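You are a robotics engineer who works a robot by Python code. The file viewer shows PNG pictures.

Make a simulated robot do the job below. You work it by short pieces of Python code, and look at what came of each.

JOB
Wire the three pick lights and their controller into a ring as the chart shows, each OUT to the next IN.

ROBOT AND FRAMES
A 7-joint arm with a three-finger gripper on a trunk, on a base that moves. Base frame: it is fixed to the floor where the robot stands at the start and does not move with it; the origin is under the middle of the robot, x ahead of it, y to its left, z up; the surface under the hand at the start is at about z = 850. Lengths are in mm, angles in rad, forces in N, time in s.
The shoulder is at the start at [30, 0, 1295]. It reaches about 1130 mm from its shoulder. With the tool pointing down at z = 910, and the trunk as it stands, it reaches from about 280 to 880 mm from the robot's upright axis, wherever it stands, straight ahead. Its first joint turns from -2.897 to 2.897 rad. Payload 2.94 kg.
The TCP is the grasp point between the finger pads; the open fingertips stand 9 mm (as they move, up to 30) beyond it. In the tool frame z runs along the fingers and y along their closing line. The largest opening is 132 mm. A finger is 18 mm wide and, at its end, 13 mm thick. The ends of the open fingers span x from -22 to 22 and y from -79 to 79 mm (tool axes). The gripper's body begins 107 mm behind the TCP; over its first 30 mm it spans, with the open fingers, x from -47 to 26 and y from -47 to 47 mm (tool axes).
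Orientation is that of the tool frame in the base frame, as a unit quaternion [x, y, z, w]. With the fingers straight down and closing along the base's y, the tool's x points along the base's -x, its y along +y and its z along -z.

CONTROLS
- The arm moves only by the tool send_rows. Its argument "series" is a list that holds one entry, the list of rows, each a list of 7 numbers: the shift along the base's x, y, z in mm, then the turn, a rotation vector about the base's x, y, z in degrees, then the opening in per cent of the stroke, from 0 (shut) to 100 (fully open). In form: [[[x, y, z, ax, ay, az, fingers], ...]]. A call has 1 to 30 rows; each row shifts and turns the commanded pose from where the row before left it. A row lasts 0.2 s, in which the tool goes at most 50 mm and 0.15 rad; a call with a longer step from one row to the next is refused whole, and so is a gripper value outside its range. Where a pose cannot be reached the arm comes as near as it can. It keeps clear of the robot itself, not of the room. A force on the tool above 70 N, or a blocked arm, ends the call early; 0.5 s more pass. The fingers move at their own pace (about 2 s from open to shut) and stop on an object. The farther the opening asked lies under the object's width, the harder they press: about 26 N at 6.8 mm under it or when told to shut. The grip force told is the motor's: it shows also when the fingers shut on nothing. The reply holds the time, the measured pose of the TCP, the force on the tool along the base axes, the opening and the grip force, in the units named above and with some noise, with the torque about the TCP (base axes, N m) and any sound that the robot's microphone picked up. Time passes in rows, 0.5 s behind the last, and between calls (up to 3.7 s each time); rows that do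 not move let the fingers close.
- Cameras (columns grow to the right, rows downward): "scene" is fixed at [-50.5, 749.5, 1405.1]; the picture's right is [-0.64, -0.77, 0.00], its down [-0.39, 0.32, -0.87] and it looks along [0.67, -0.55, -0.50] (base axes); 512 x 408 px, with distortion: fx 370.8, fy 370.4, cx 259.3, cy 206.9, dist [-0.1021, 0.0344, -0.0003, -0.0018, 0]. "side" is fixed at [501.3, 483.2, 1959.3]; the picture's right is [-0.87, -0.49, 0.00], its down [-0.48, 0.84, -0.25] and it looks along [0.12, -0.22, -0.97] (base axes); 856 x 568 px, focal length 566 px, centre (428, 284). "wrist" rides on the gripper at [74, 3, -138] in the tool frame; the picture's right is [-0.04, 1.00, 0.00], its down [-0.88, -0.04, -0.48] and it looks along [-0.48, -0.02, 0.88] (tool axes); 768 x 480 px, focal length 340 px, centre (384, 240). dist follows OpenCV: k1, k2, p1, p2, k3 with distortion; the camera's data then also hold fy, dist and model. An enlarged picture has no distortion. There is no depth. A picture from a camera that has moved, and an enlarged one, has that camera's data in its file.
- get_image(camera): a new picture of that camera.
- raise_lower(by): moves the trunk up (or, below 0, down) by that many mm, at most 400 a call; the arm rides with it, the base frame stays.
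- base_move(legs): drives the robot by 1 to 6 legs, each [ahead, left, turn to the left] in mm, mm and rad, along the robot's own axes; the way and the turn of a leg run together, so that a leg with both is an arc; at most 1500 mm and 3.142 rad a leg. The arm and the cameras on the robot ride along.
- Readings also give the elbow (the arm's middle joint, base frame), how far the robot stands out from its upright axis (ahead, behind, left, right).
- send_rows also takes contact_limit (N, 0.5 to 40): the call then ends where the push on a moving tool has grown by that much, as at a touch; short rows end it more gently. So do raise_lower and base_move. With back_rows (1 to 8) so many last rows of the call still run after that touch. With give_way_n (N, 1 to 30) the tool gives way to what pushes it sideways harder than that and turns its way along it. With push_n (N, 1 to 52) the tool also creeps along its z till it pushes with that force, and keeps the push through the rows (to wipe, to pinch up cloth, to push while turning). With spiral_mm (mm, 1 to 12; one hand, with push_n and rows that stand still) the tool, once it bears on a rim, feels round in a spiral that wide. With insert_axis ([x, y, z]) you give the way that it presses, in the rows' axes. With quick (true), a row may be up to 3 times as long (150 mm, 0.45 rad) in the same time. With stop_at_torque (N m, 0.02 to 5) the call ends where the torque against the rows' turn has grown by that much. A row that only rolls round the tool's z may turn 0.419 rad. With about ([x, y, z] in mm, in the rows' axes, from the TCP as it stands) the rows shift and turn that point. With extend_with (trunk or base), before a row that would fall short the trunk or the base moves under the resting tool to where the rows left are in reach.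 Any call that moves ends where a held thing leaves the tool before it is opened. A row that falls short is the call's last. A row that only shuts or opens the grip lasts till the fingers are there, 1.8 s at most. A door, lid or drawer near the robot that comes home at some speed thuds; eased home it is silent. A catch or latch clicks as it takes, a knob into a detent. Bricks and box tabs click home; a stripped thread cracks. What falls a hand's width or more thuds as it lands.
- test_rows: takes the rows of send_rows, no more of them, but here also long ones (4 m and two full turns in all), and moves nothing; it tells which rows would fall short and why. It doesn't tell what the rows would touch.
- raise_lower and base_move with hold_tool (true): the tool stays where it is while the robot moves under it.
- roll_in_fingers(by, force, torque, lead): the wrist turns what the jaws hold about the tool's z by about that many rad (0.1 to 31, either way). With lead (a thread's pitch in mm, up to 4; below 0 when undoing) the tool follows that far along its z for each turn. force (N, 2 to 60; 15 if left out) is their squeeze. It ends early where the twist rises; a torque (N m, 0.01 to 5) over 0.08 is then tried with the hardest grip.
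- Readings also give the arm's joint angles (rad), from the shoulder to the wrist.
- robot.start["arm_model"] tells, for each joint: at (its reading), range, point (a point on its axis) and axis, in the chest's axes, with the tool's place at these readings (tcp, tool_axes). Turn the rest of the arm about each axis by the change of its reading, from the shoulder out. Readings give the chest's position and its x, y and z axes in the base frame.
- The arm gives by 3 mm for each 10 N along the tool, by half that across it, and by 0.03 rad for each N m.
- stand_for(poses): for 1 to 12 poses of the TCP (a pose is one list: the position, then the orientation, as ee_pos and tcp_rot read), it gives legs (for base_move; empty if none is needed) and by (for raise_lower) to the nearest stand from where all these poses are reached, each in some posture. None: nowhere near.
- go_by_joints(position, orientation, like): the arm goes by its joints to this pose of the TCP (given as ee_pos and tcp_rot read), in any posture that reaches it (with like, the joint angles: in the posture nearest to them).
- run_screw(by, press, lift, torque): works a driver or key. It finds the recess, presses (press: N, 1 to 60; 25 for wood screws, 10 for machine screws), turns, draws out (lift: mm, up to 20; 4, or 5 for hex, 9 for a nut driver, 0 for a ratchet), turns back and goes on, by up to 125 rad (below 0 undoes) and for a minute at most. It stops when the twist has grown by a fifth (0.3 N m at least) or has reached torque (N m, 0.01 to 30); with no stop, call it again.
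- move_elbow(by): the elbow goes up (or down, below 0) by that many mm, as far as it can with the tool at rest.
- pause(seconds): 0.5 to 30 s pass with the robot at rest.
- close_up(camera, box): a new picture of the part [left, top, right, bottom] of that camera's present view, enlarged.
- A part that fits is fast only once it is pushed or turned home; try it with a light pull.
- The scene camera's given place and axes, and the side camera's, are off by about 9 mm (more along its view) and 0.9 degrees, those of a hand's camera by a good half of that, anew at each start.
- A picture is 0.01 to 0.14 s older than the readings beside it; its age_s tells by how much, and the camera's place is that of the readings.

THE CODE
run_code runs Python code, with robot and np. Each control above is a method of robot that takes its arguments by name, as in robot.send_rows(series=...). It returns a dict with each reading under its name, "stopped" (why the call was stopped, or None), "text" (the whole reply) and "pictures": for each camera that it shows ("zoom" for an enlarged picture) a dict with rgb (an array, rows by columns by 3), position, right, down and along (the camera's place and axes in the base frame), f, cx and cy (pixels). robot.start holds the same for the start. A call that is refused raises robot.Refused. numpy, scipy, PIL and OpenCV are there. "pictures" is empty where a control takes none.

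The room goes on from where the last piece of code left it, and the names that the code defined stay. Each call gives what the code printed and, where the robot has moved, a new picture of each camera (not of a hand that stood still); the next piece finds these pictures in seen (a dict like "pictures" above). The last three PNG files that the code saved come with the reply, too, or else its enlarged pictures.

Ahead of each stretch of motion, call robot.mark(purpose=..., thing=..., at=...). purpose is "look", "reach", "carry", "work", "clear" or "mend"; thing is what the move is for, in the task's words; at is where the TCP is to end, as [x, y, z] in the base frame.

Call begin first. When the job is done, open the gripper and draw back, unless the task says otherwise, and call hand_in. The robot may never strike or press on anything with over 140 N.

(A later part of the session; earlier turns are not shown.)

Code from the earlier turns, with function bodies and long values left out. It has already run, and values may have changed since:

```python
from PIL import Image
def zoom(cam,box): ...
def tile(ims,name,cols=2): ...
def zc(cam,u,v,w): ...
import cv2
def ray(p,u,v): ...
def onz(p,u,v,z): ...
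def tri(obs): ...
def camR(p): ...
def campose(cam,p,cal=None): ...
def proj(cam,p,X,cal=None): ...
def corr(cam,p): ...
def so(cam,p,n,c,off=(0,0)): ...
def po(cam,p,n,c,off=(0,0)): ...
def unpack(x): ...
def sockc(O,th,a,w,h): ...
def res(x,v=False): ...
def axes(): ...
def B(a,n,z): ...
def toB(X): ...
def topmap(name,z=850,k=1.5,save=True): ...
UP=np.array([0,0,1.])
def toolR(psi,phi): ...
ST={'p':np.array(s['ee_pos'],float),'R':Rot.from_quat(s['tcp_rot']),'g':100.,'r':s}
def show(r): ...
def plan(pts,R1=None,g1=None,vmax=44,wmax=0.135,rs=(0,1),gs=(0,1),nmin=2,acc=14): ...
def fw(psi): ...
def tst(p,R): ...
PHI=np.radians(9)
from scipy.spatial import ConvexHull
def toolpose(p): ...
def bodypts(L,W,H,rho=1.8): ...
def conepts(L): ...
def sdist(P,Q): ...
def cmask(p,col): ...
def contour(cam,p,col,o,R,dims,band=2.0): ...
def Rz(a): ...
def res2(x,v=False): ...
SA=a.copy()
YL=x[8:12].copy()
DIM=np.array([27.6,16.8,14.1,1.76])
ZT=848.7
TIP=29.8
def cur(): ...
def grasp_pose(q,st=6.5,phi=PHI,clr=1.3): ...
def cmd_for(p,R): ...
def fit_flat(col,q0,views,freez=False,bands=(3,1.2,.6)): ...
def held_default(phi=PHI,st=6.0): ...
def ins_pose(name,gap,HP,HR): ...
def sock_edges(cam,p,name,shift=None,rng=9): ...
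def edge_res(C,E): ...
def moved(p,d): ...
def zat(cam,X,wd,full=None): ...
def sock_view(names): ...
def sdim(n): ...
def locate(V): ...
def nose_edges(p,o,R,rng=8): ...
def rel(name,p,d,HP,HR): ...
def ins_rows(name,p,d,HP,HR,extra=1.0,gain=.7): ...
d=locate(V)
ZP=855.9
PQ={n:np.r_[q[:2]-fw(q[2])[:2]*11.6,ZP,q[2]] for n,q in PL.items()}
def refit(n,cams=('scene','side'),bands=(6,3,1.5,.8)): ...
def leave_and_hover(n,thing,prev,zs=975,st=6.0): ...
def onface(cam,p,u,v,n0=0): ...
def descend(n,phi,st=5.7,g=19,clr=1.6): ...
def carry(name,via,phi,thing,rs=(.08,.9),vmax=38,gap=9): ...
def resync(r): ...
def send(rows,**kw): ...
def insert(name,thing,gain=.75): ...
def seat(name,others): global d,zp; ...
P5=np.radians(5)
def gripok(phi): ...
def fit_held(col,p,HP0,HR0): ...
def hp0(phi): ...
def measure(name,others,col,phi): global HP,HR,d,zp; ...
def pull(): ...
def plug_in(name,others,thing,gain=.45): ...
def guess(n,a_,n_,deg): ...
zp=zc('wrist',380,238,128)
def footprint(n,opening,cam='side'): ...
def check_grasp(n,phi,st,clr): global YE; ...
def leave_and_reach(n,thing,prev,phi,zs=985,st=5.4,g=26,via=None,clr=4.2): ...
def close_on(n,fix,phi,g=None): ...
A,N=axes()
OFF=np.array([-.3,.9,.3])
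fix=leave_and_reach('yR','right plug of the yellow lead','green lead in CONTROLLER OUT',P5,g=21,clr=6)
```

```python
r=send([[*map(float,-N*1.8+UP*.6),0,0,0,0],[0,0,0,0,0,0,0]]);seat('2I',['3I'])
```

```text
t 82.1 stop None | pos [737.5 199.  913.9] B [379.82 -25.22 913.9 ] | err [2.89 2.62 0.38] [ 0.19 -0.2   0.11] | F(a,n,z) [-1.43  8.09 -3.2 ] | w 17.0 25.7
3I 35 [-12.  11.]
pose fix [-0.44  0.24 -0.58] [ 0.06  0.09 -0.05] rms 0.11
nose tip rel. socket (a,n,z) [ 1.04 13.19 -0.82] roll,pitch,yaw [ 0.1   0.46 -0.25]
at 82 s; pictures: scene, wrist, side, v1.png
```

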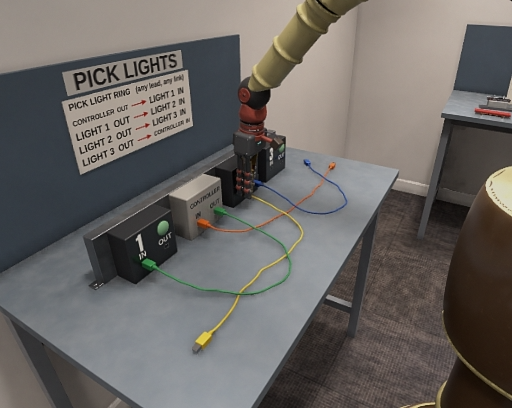

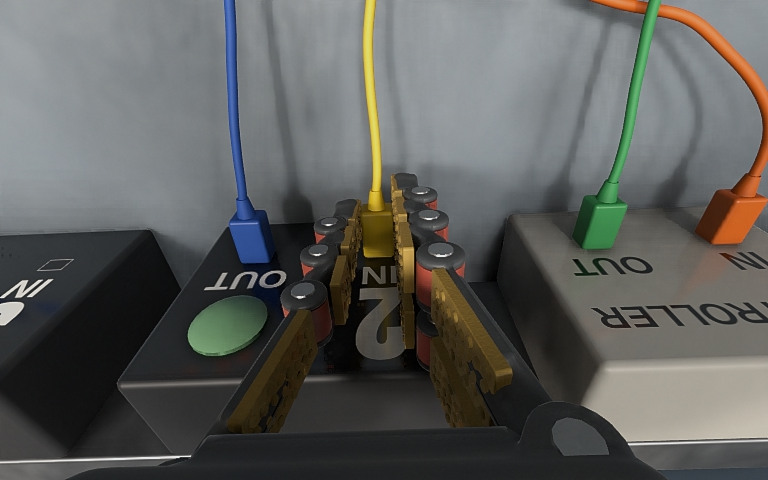

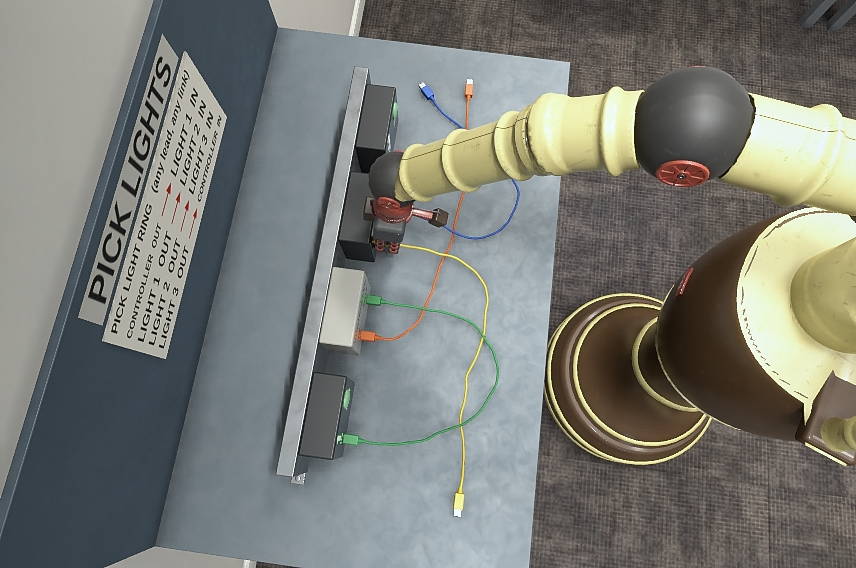

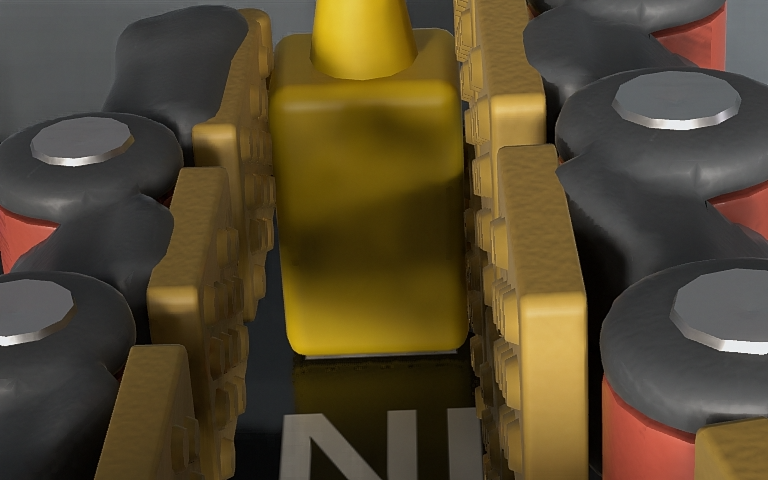

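```python
PQ['yL']=YL.copy();PQ['yL'][2]=ZP;ims=refit('yL',('side','scene'),bands=(4,2,1))
OFF=np.array([-1.2,.7,.8])
fix=leave_and_reach('yL','free plug of the yellow lead','yellow lead in LIGHT 2 IN',PHI,st=5.4);print(fix)
```

```text
fit [381.24 568.69 855.9 ] 110.84873408727502 B [ -94.8  -221.01  855.9 ] rms 1.08 [255, 198]
t 83.5 stop None | pos [736.5 199.3 915. ] B [379.17 -26.04 915.  ] | err [1.89 2.92 1.48] [ 0.06 -0.11 -0.01] | F(a,n,z) [-0.07 -0.72  0.  ] | w 34.0 0.1
20
t 87.7 stop None | pos [392.4 543.3 885.6] B [ -67.08 -219.94  885.6 ] | err [0.16 0.48 0.65] [-0.12  0.14 -0.  ] | F(a,n,z) [-0.48 -0.13 -0.4 ] | w 34.0 0.0
fit [381.3  569.36 855.9 ] 110.96822131082975 B [ -95.4  -220.71  855.9 ] rms 0.93 [806]
fit [381.99 567.27 858.68] 110.92961904697307 B [ -93.2  -220.83  858.68] rms 0.69 [803]
tip in plug [array([-24.55,  -1.2 ,   2.26]), array([-22.36,  -1.31,  -0.52])] want [-22.2    0.    -1.86] yaw err -0.25685081708495217
[-1.62  0.72 -2.73]
at 88 s; pictures: scene, wrist, side, v1.png
```

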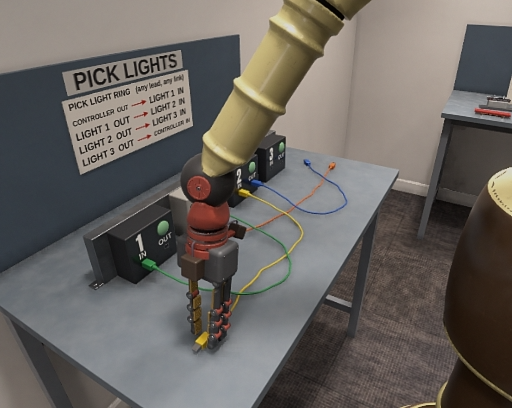

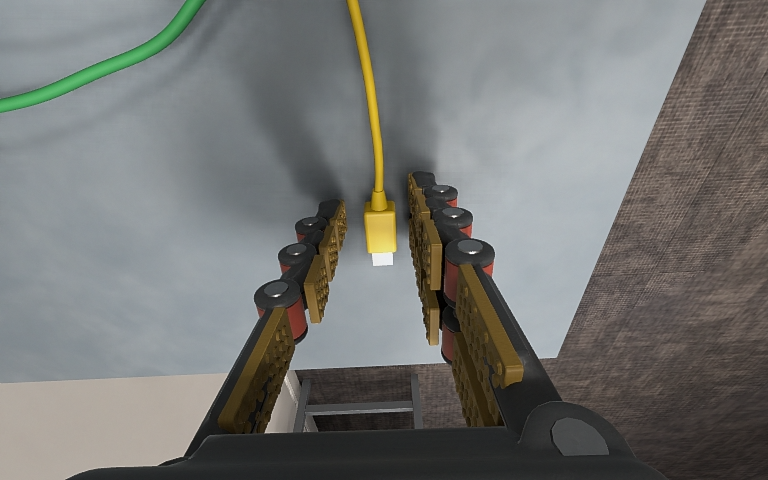

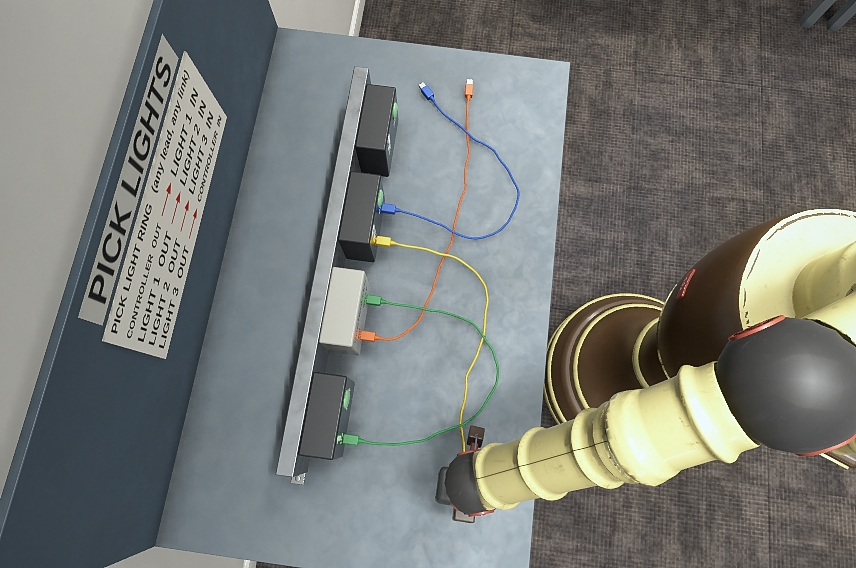

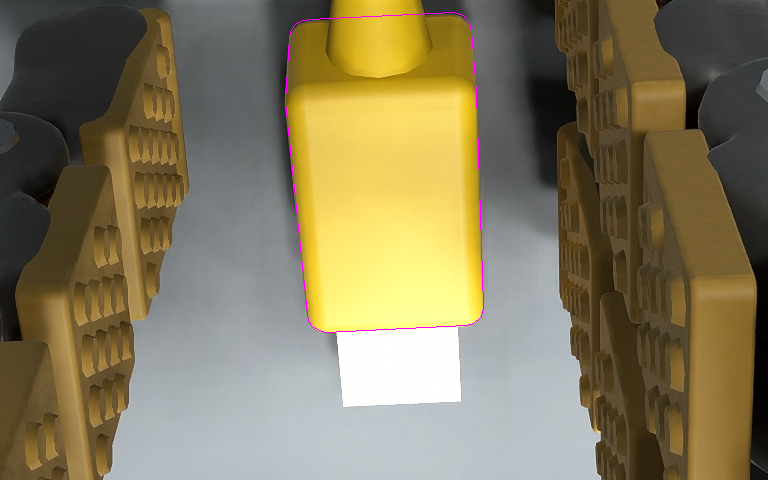

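```python
guess('bR',750,-45,-47);refit('bR',('side',),bands=(5,3,1.5,1));guess('oR',774,-142,-87);refit('oR',('side',),bands=(5,3,1.5,1))
fx=Rz(PQ['yL'][3])@np.array([.25,1.2,-2.8])
HP,HR=close_on('yL',fx,PHI)
if gripok(PHI):
    r=carry('1O',[(-62,-218,935),(-25,-145,955),(55,-95,945),(70,-72,921)],PHI,'yellow lead to LIGHT 1 OUT',rs=(.1,.88),vmax=28,gap=10)
    if not r['stopped']: measure('1O',[],'y',PHI)
```

```text
fit [ 856.33 -153.08  855.9 ] -26.070774904774705 B [750.94 -43.84 855.9 ] rms 0.36 [187]
fit [ 773.23 -207.84  855.9 ] -65.20444287065574 B [ 771.39 -141.24  855.9 ] rms 0.55 [217]
t 89.2 stop None | pos [391.9 542.5 883.2] B [ -66.52 -220.7   883.2 ] | err [ 0.87 -0.13  1.05] [0.15 0.08 0.08] | F(a,n,z) [-0.5  -0.99  0.  ] | w 17.2 26.0
held dev [ 0.58 -0.19  0.27] [ 0.07  0.71 -0.18] rms 0.53 0.35 91 30
plug front from tip [22.68 -0.19  2.63]
16
t 92.8 stop None | pos [599.  478.1 916.5] B [ 69.37 -51.67 916.5 ] | err [-2.13  0.94  2.04] [-0.3  -0.04 -0.05] | F(a,n,z) [ 0.85  1.06 -0.4 ] | w 17.2 25.8
1O 36 [-19.   2.]
pose fix [-1.18  1.44  0.19] [0.01 0.04 0.03] rms 0.07
held dev [0.32 0.01 0.6 ] [-0.05  1.38  0.1 ] rms 0.45 0.45 89 30
nose tip rel. socket (a,n,z) [  1.12 -10.31  -0.29] roll,pitch,yaw [-0.33  1.45 -0.08]
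at 93 s; pictures: scene, wrist, side, v1.png
```

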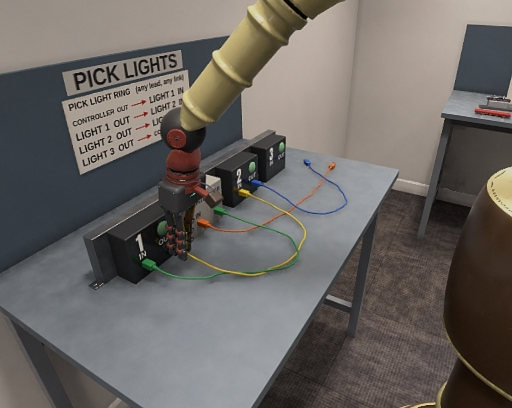

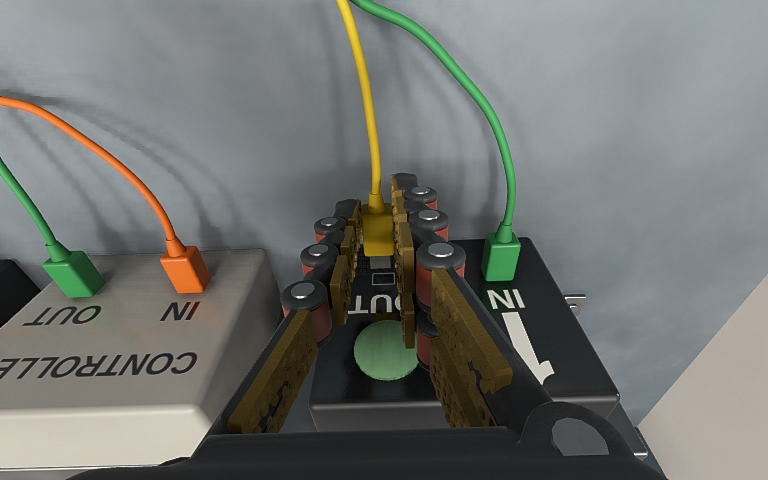

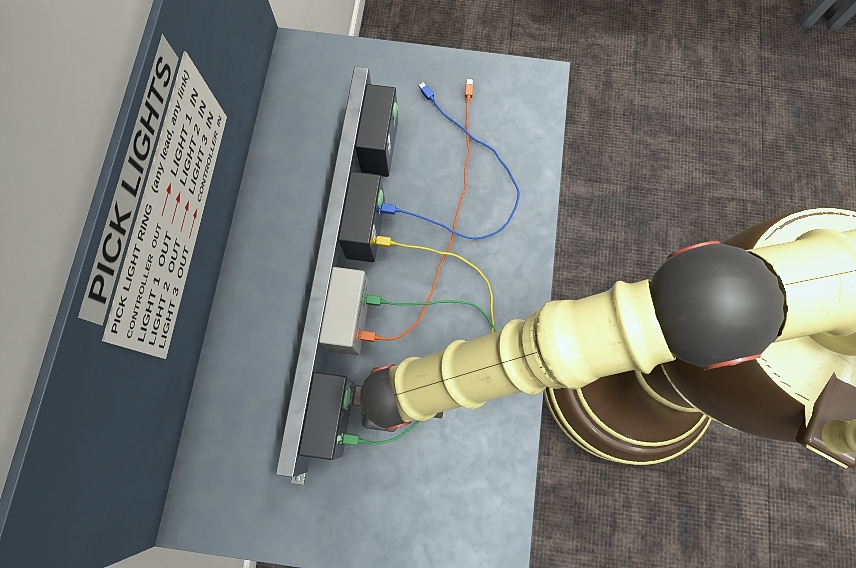

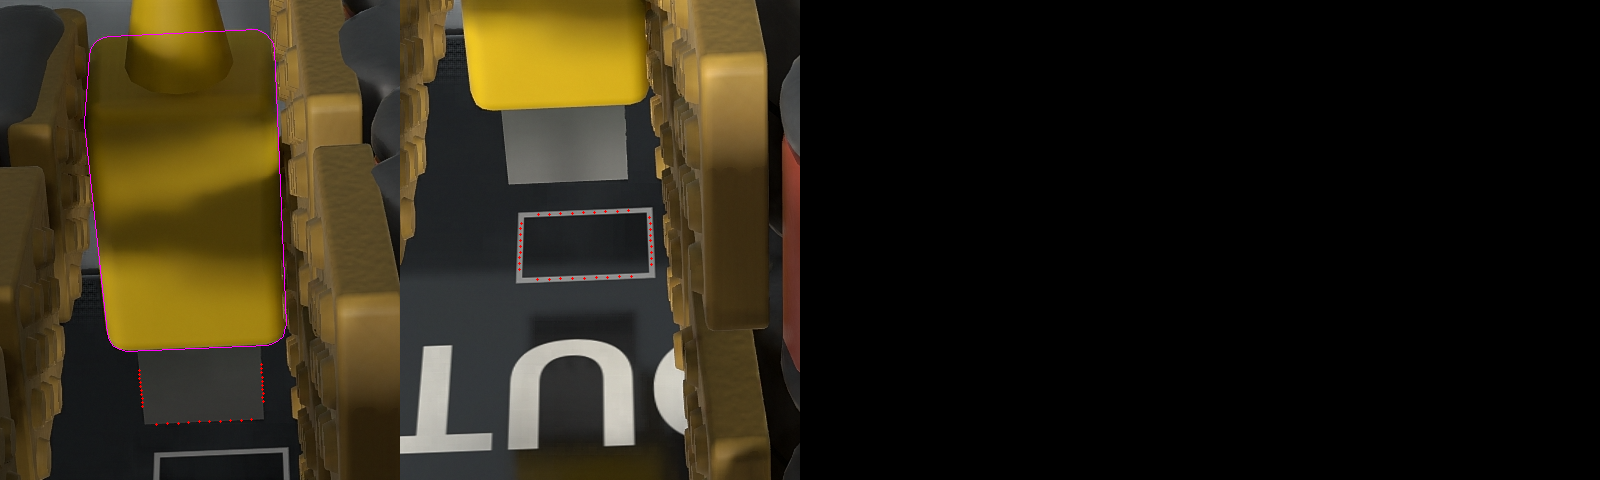

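```python
def seat(name,others):
    global d,zp
    zp=zc('wrist',380,238,128);SEAT.append(zp['rgb'][:,184:584])
    if others:
        V,ims=sock_view(others);d=locate(V);rel(name,zp,d,HP,HR)
    tile(SEAT[-2:],'v1.png')
def pull():
    A,N=axes();F=np.array(ST['r']['wrist_force']);b=-(F@N)*.43+2.5
    return send([[*map(float,-N*b/2),0,0,0,0]]*2+[[0,0,0,0,0,0,0]]*2)
SEAT=[]
r=plug_in('1O',[],'yellow lead into LIGHT 1 OUT',gain=.6)
```

```text
nose tip rel. socket (a,n,z) [  1.12 -10.31  -0.29] roll,pitch,yaw [-0.33  1.45 -0.08]
t 94.3 stop None | pos [614.6 484.  913.9] B [ 69.6  -34.99 913.9 ] | err [-0.9  -0.06  0.11] [-0.1   0.12 -0.15] | F(a,n,z) [ 0.64 -2.19  2.3 ] | w 16.9 25.7
t 95.8 stop None | pos [622.2 488.7 914.9] B [ 68.02 -26.2  914.9 ] | err [-6.79 -0.68  1.11] [-0.58  0.85 -0.3 ] | F(a,n,z) [  1.23 -16.5    7.1 ] | w 16.9 26.0
heard: snap
t 96.7 stop None | pos [621.3 487.6 914.1] B [ 68.71 -27.44 914.1 ] | err [1.24 1.74 0.31] [ 0.02  0.03 -0.03] | F(a,n,z) [ 0.22  4.1  -0.7 ] | w 17.0 25.8
at 97 s; pictures: scene, wrist, side, v1.png
```

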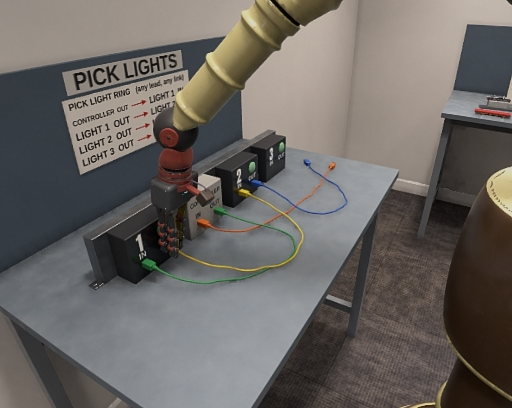

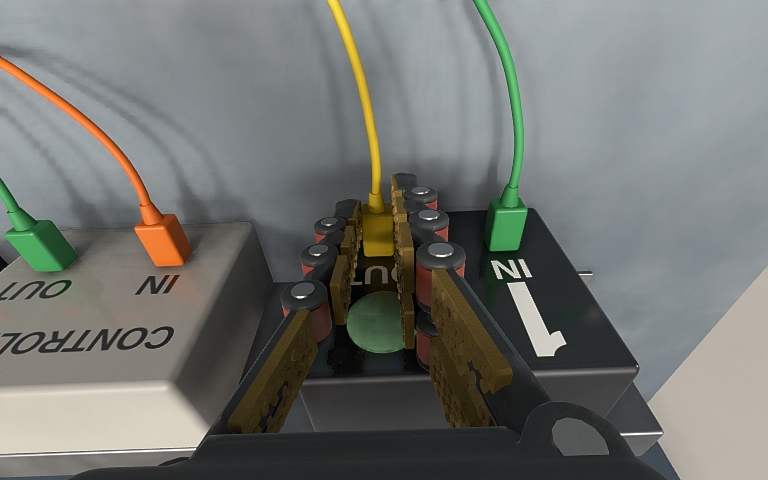

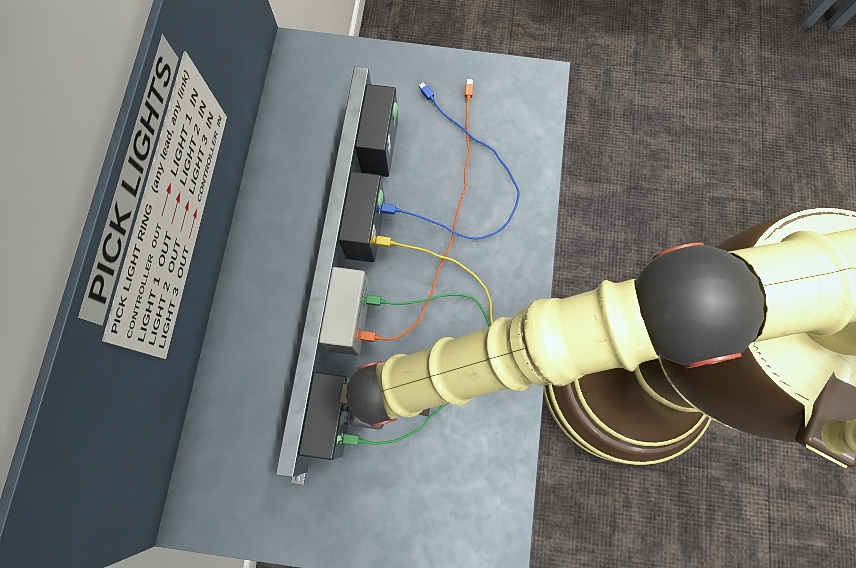

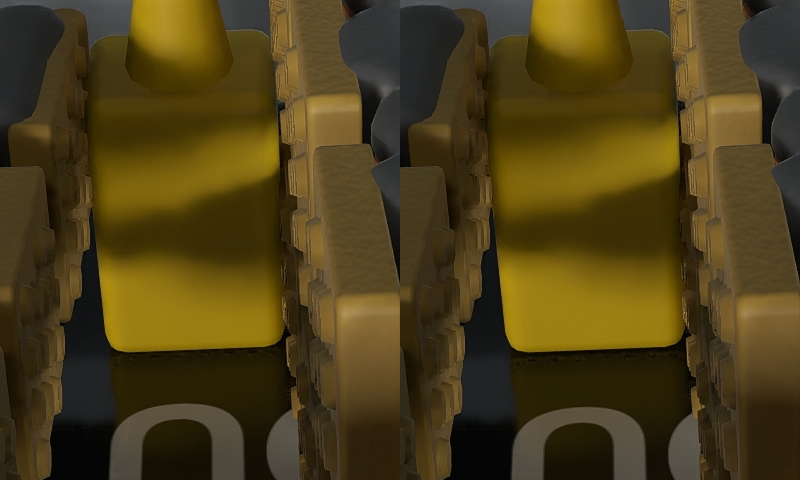

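```python
A,N=axes();refit('bR',('side',),bands=(3,1.5,1));PQ['bR'][:3]+=A*2.0;OFF=np.array([-1.0,.3,.3])
pg,Rg=grasp_pose(PQ['bR'],st=5.2,phi=P5,clr=4.2);t_=tst(pg,Rg);print(t_)
if t_.startswith('every'):
    fix=leave_and_reach('bR','free plug of the blue lead','yellow lead in LIGHT 1 OUT',P5,st=5.2,via=[B(300,-105,990),B(670,-100,980)]);print(fix)
```

```text
fit [ 856.34 -152.99  855.9 ] -25.913014813431456 B [750.86 -43.8  855.9 ] rms 0.37 [186]
every row is in reach
t 98.3 stop None | pos [619.4 486.8 914.5] B [ 68.76 -29.5  914.5 ] | err [-0.66  0.94  0.71] [-0.01  0.14  0.08] | F(a,n,z) [-0.59  0.13  0.4 ] | w 34.1 0.1
23
t 103.8 stop None | pos [ 834.3 -143.3  885. ] B [733.76 -60.75 885.  ] | err [-1.07  1.04  0.81] [-0.    0.06 -0.24] | F(a,n,z) [-0.24 -0.34 -0.2 ] | w 34.1 0.1
fit [ 859.41 -154.95  855.9 ] -25.817935105890186 B [753.81 -41.67 855.9 ] rms 0.41 [812]
fit [ 859.72 -155.13  855.37] -25.814128617684535 B [754.09 -41.44 855.37] rms 0.4 [812]
tip in plug [array([-23.44,  -0.54,  -0.69]), array([-23.8 ,  -0.51,  -0.16])] want [-22.4    0.    -3.38] yaw err -0.3295103051507186
[ 1.33 -0.06 -2.95]
at 104 s; pictures: scene, wrist, side, v1.png
```

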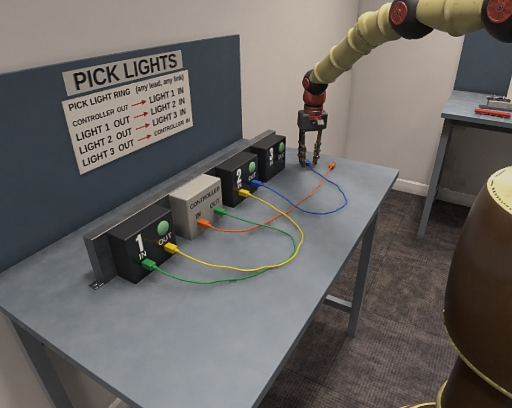

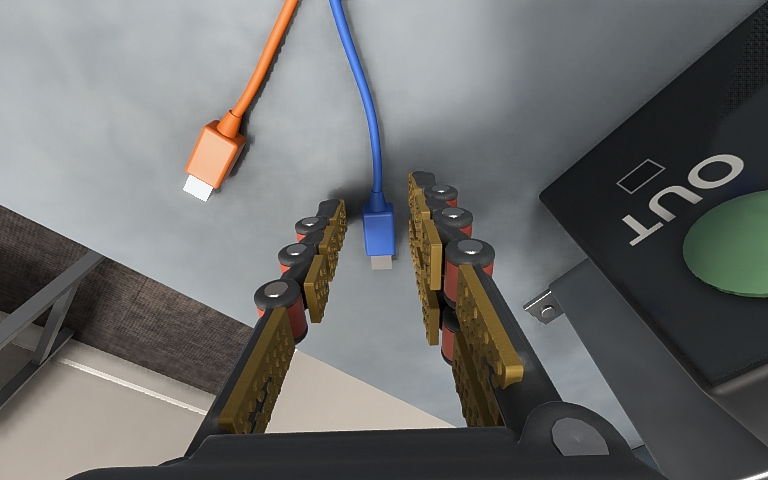

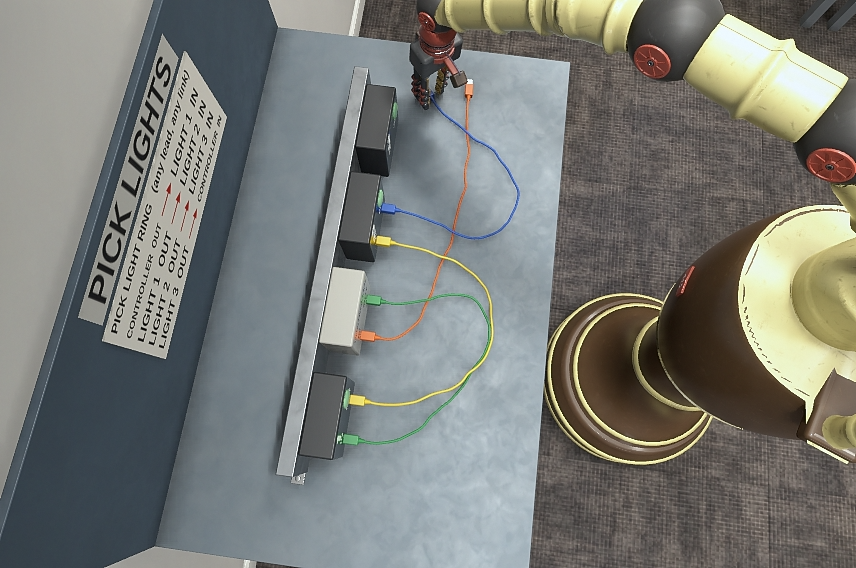

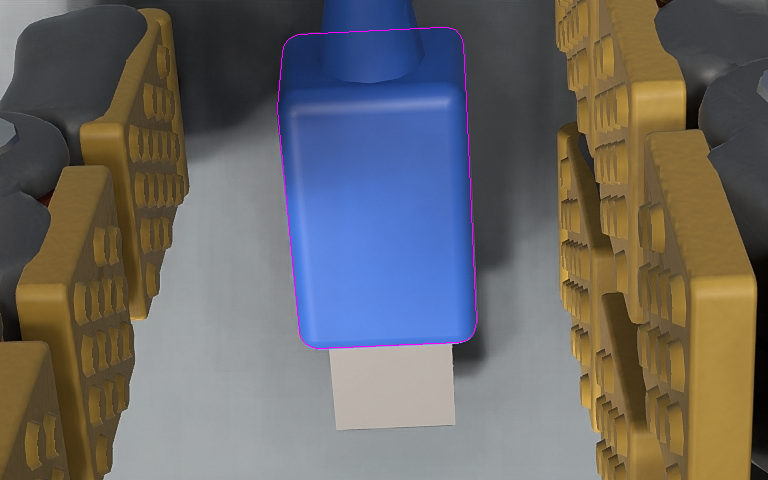

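```python
refit('oR',('wrist',),bands=(5,3,1.5,.8))
HP,HR=close_on('bR',fix*[.9,1,.92],P5)
if gripok(P5):
    r=carry('3I',[(732,-63,920),(650,-68,922),(572,-64,916)],P5,'blue lead to LIGHT 3 IN',rs=(.1,.85),vmax=28,gap=10)
    if not r['stopped']: measure('3I',['3O'],'b',P5)
```

```text
fit [ 776.5  -210.33  855.9 ] -65.093111267443 B [ 774.91 -139.11  855.9 ] rms 0.76 [911]
t 105.3 stop None | pos [ 835.7 -144.1  882.7] B [735.02 -59.74 882.7 ] | err [-0.86  0.3   1.23] [-0.03  0.07  0.01] | F(a,n,z) [-0.13 -0.59 -0.3 ] | w 17.1 26.3
held dev [-0.43 -0.13 -0.4 ] [ 0.02  0.75 -0.32] rms 0.5 0.24 89 30
plug front from tip [21.67 -0.13  3.48]
11
t 108.7 stop None | pos [786.1  15.1 914.7] B [568.72 -47.47 914.7 ] | err [-0.77  0.66  0.33] [ 0.06  0.23 -0.18] | F(a,n,z) [-0.48 -0.13 -0.1 ] | w 17.1 25.8
3I 36 [-16.  13.]
3O 36 [-17.  16.]
pose fix [-1.72  0.91 -0.59] [-0.    0.1   0.04] rms 0.06
held dev [-0.43 -0.2  -0.3 ] [ 0.01  0.71 -0.42] rms 0.62 0.4 89 30
nose tip rel. socket (a,n,z) [ -0.47 -10.09  -0.62] roll,pitch,yaw [ 0.07  0.87 -0.68]
at 109 s; pictures: scene, wrist, side, v1.png
```

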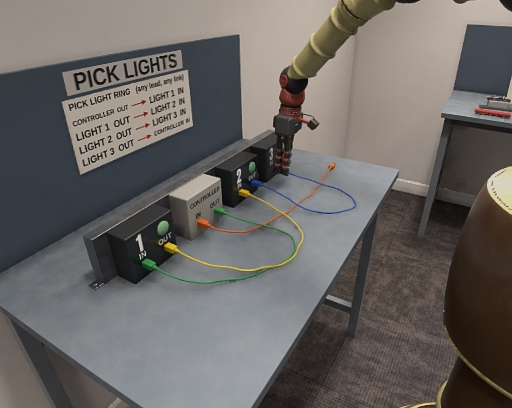

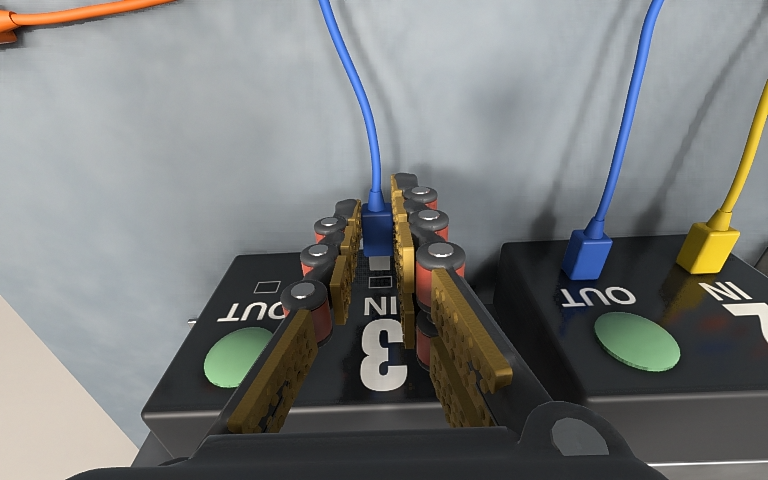

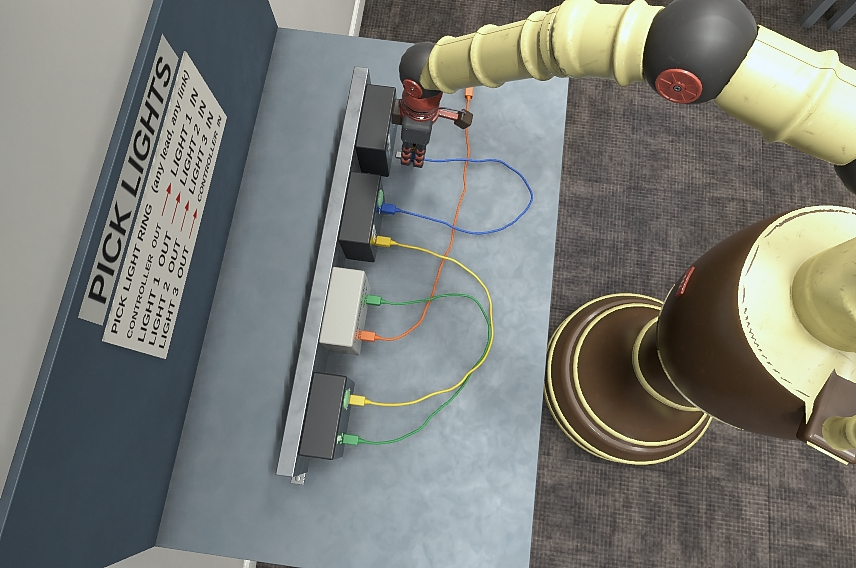

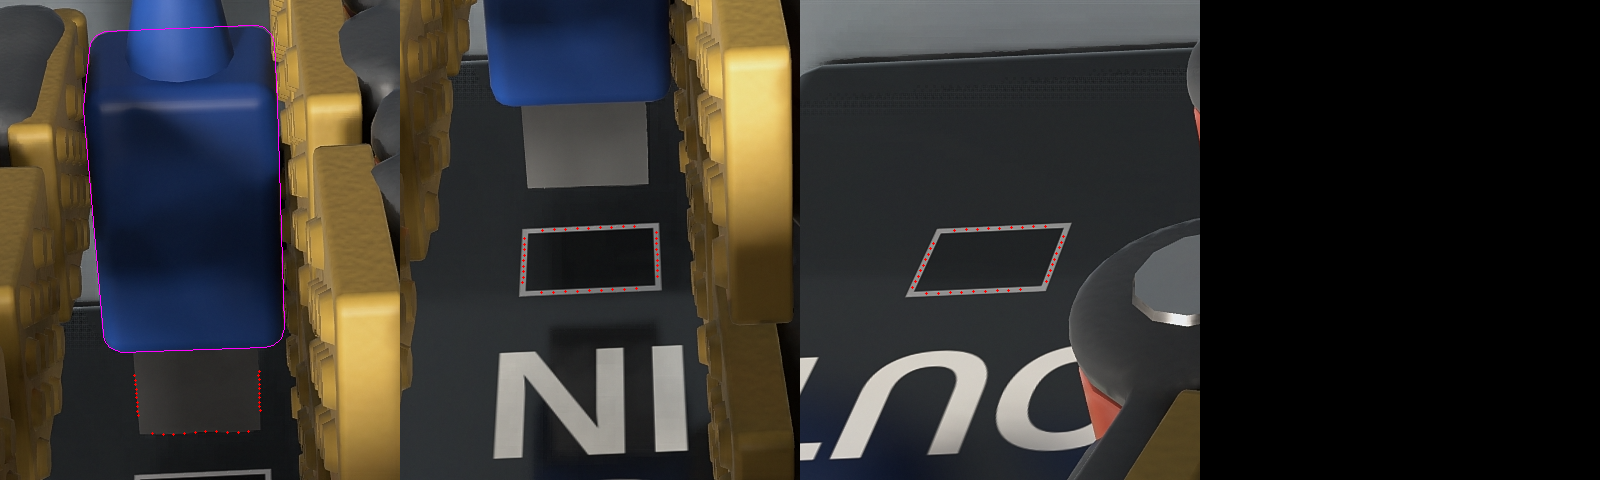

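```python
r=plug_in('3I',['3O'],'blue lead into LIGHT 3 IN',gain=.5)
```

```text
nose tip rel. socket (a,n,z) [ -0.47 -10.09  -0.62] roll,pitch,yaw [ 0.07  0.87 -0.68]
t 110.3 stop stopped in row 5: the force on the tool changed by as much as was asked; the commanded pose now lies on the row's line, as far along as the tool got | pos [796.5  20.1 916. ] B [567.89 -35.96 916.  ] | err [-5.35  0.32  1.65] [-0.06 -0.05 -0.17] | F(a,n,z) [-0.12 -1.13  0.8 ] | w 17.1 25.5
3O 36 [-14.  20.]
pose fix [-2.04  0.56 -0.77] [ 0.02  0.07 -0.  ] rms 0.11
nose tip rel. socket (a,n,z) [-0.76  1.95 -0.33] roll,pitch,yaw [-0.17  0.27 -0.32]
at 110 s; pictures: scene, wrist, side, v1.png
```

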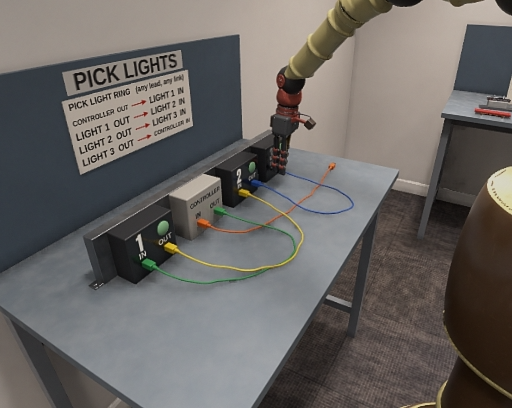

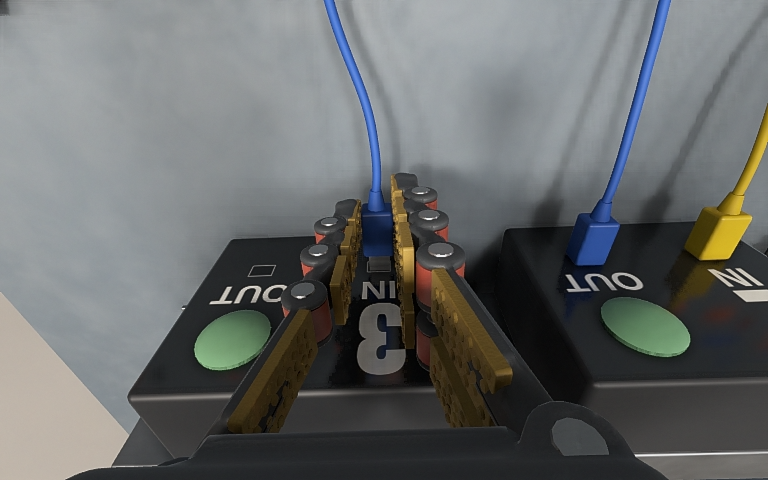

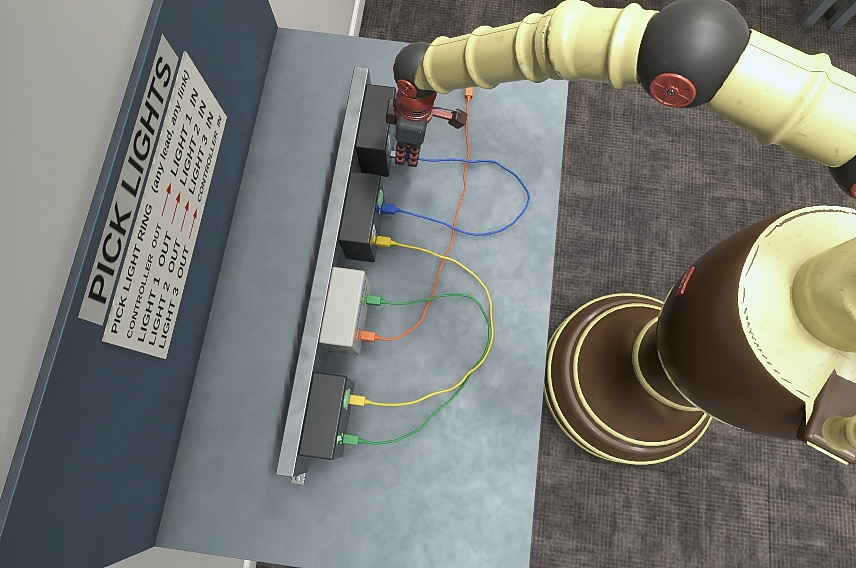

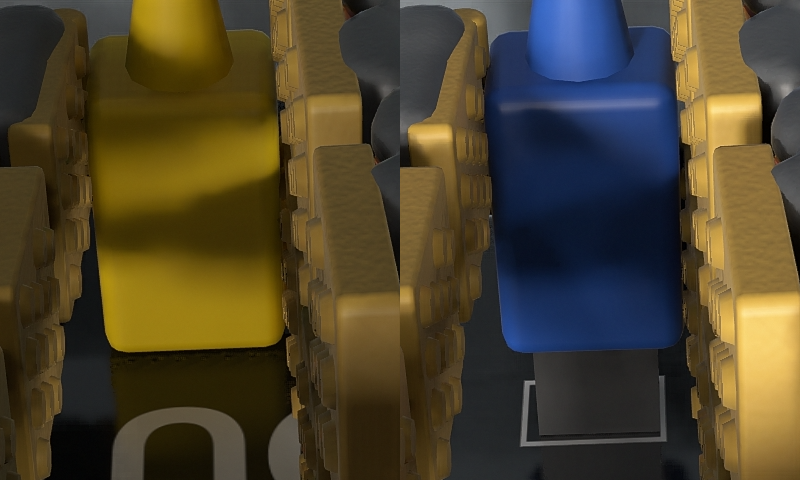

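```python
r=send([[*map(float,A*.85-N*.3),0,0,0,0]]+[[*map(float,N*2.2),0,0,0,0]]*2,contact_limit=8);seat('3I',['3O'])
```

```text
t 111.3 stop None | pos [800.1  20.1 915.5] B [569.21 -32.62 915.5 ] | err [-0.53 -0.71 -0.5 ] [-0.05  0.22  0.11] | F(a,n,z) [-0.28 -3.98  0.7 ] | w 17.1 25.9
3O 36 [-15.  12.]
pose fix [-1.43  0.92 -0.23] [ 0.01  0.06 -0.02] rms 0.09
nose tip rel. socket (a,n,z) [ 0.25  4.91 -0.6 ] roll,pitch,yaw [-0.11  0.41 -0.26]
at 111 s; pictures: scene, wrist, side, v1.png
```

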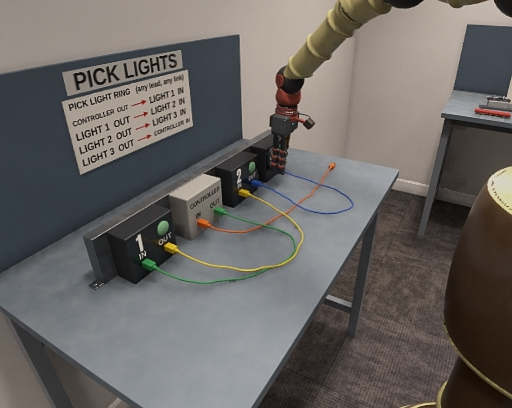

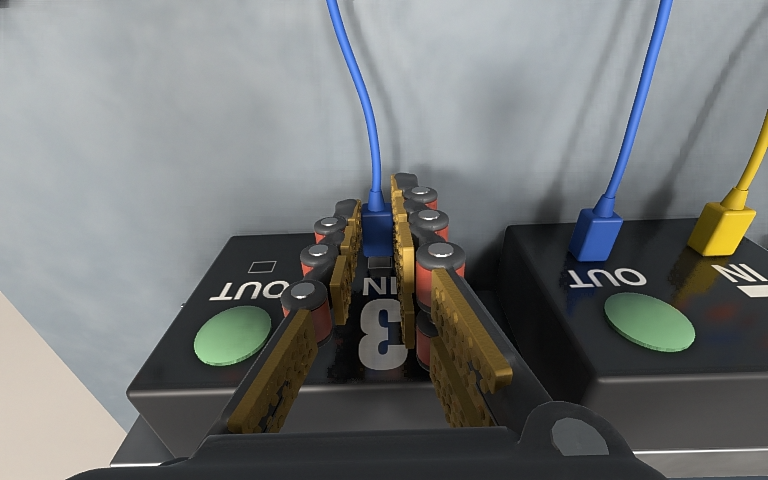

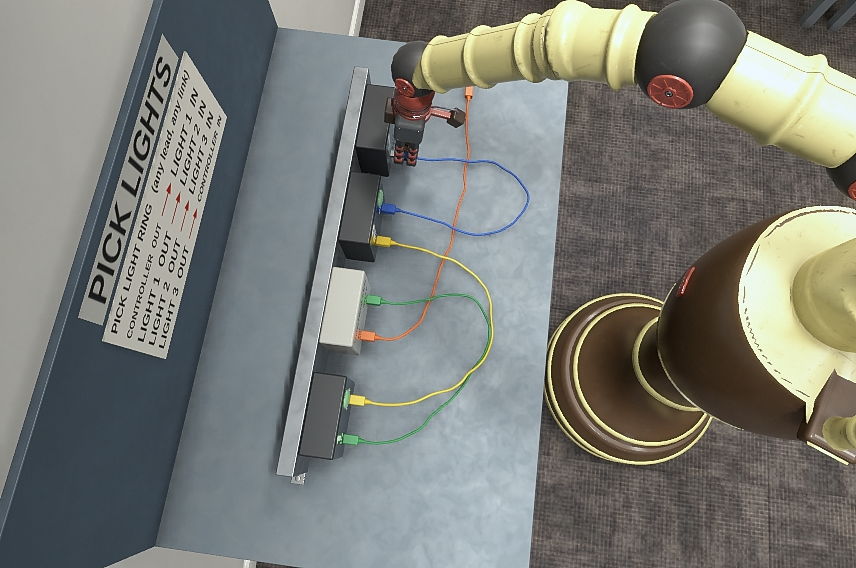

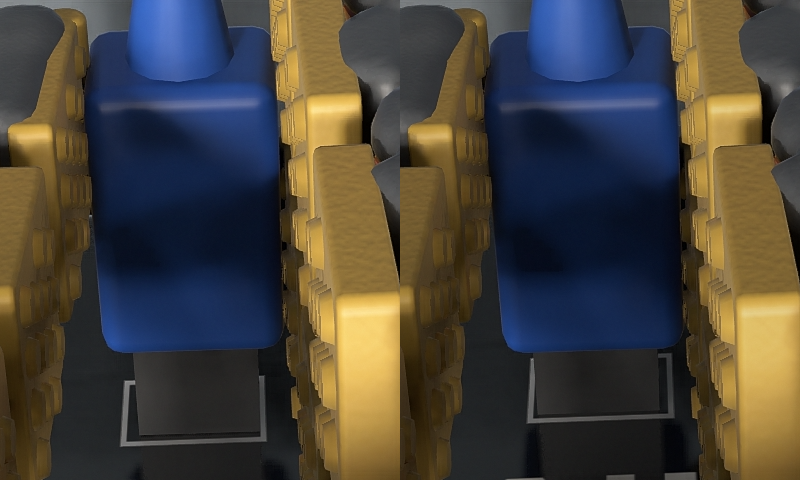

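```python
r=send([[*map(float,N*2.85),0,0,0,0]]*5,contact_limit=24);seat('3I',['3O'])
if 'snap' in r['text']: r=pull();seat('3I',['3O'])
```

```text
t 112.7 stop None | pos [807.1  22.5 916.3] B [569.54 -25.22 916.3 ] | err [-6.78 -3.54  0.3 ] [-0.05  0.81  0.24] | F(a,n,z) [ -2.38 -14.76   5.  ] | w 17.1 26.3
heard: snap
3O 36 [-12.  16.]
pose fix [-1.46  0.43 -0.47] [ 0.02  0.05 -0.02] rms 0.05
nose tip rel. socket (a,n,z) [ 0.09 13.31 -0.24] roll,pitch,yaw [ 0.01  1.09 -0.11]
t 113.5 stop None | pos [806.6  22.4 915.9] B [569.45 -25.73 915.9 ] | err [ 0.95 -0.4  -0.1 ] [ 0.02 -0.11  0.11] | F(a,n,z) [-0.65  3.8   0.2 ] | w 17.1 25.8
3O 36 [-15.  22.]
pose fix [-1.2   0.41 -2.12] [0.03 0.06 0.  ] rms 0.15
nose tip rel. socket (a,n,z) [-0.09 13.    0.44] roll,pitch,yaw [-0.07  0.07 -0.2 ]
at 114 s; pictures: scene, wrist, side, v1.png
```

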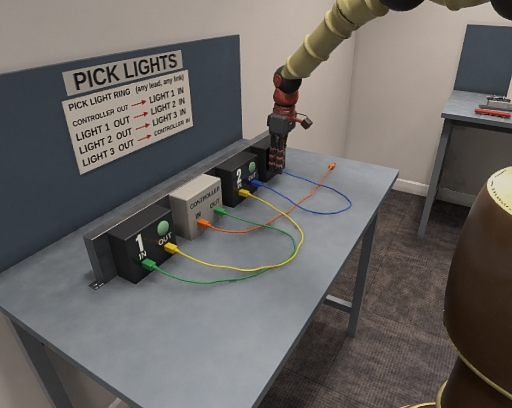

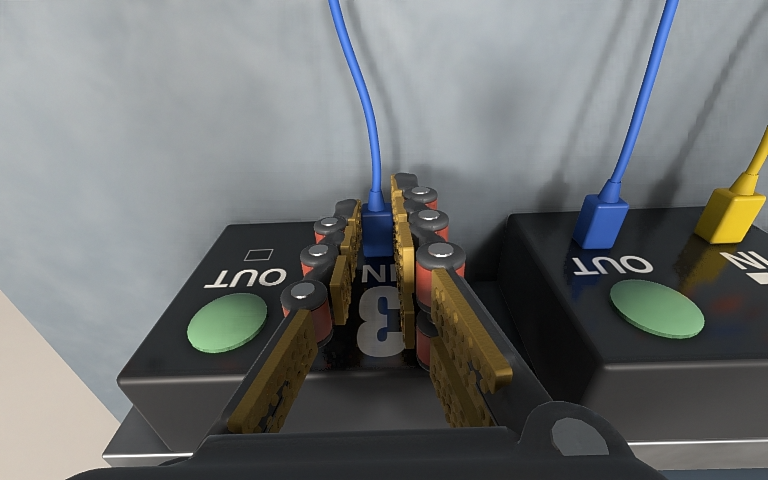

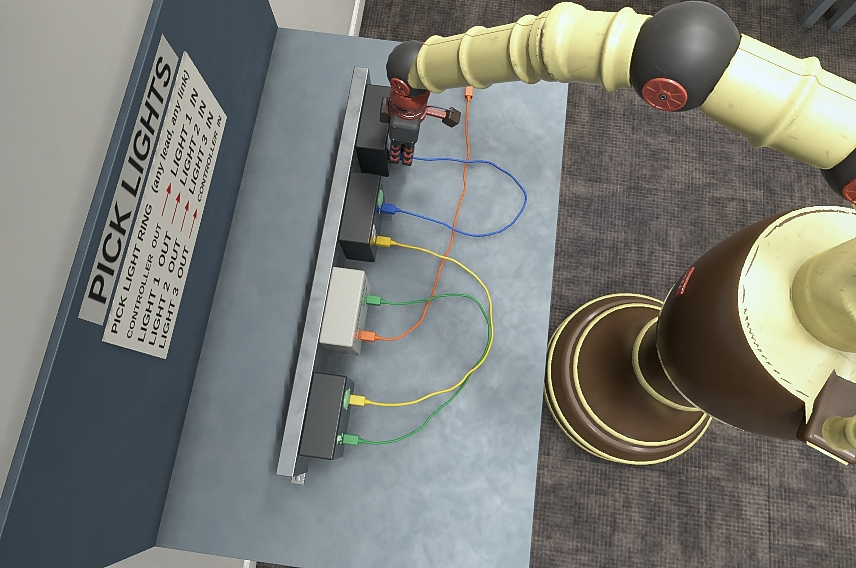

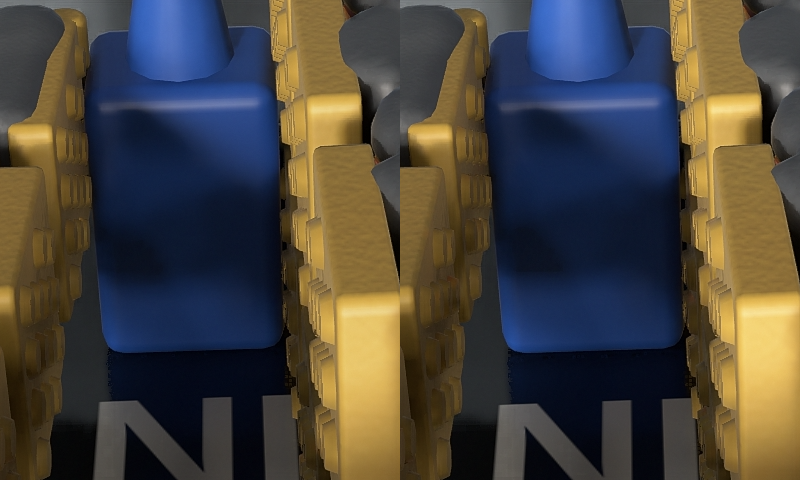

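```python
w2=zat('wrist',B(SA[4],-10,889),128)
OFF=np.array([-.2,-1.0,-.3]);PQ['oR'][:3]+=[-1.2,.5,0]
fix=leave_and_reach('oR','free plug of the orange lead','blue lead in LIGHT 3 IN',PHI,st=5.3,via=[B(640,-105,980)]);print(fix)
```

```text
t 114.5 stop None | pos [807.2  21.1 914.5] B [570.88 -25.64 914.5 ] | err [ 1.55 -1.7  -1.5 ] [-0.01 -0.    0.11] | F(a,n,z) [ 0.02 -0.22  0.3 ] | w 34.2 0.1
18
t 119.3 stop None | pos [ 764.8 -186.   886. ] B [ 747.99 -141.07  886.  ] | err [ 0.9  -1.67 -0.05] [0.14 0.2  0.16] | F(a,n,z) [-0.18 -1.    0.5 ] | w 34.2 0.1
fit [ 775.53 -210.05  855.9 ] -65.43623813231672 B [ 774.3  -139.91  855.9 ] rms 0.72 [793]
fit [ 775.16 -209.07  857.23] -65.47200344920081 B [ 773.25 -139.9   857.23] rms 0.71 [793]
tip in plug [array([-20.35,   0.85,  -0.16]), array([-19.3 ,   0.78,  -1.49])] want [-22.3    0.    -1.86] yaw err 0.27310605328299303
[-1.77  1.92 -1.03]
at 119 s; pictures: scene, wrist, side, v1.png
```

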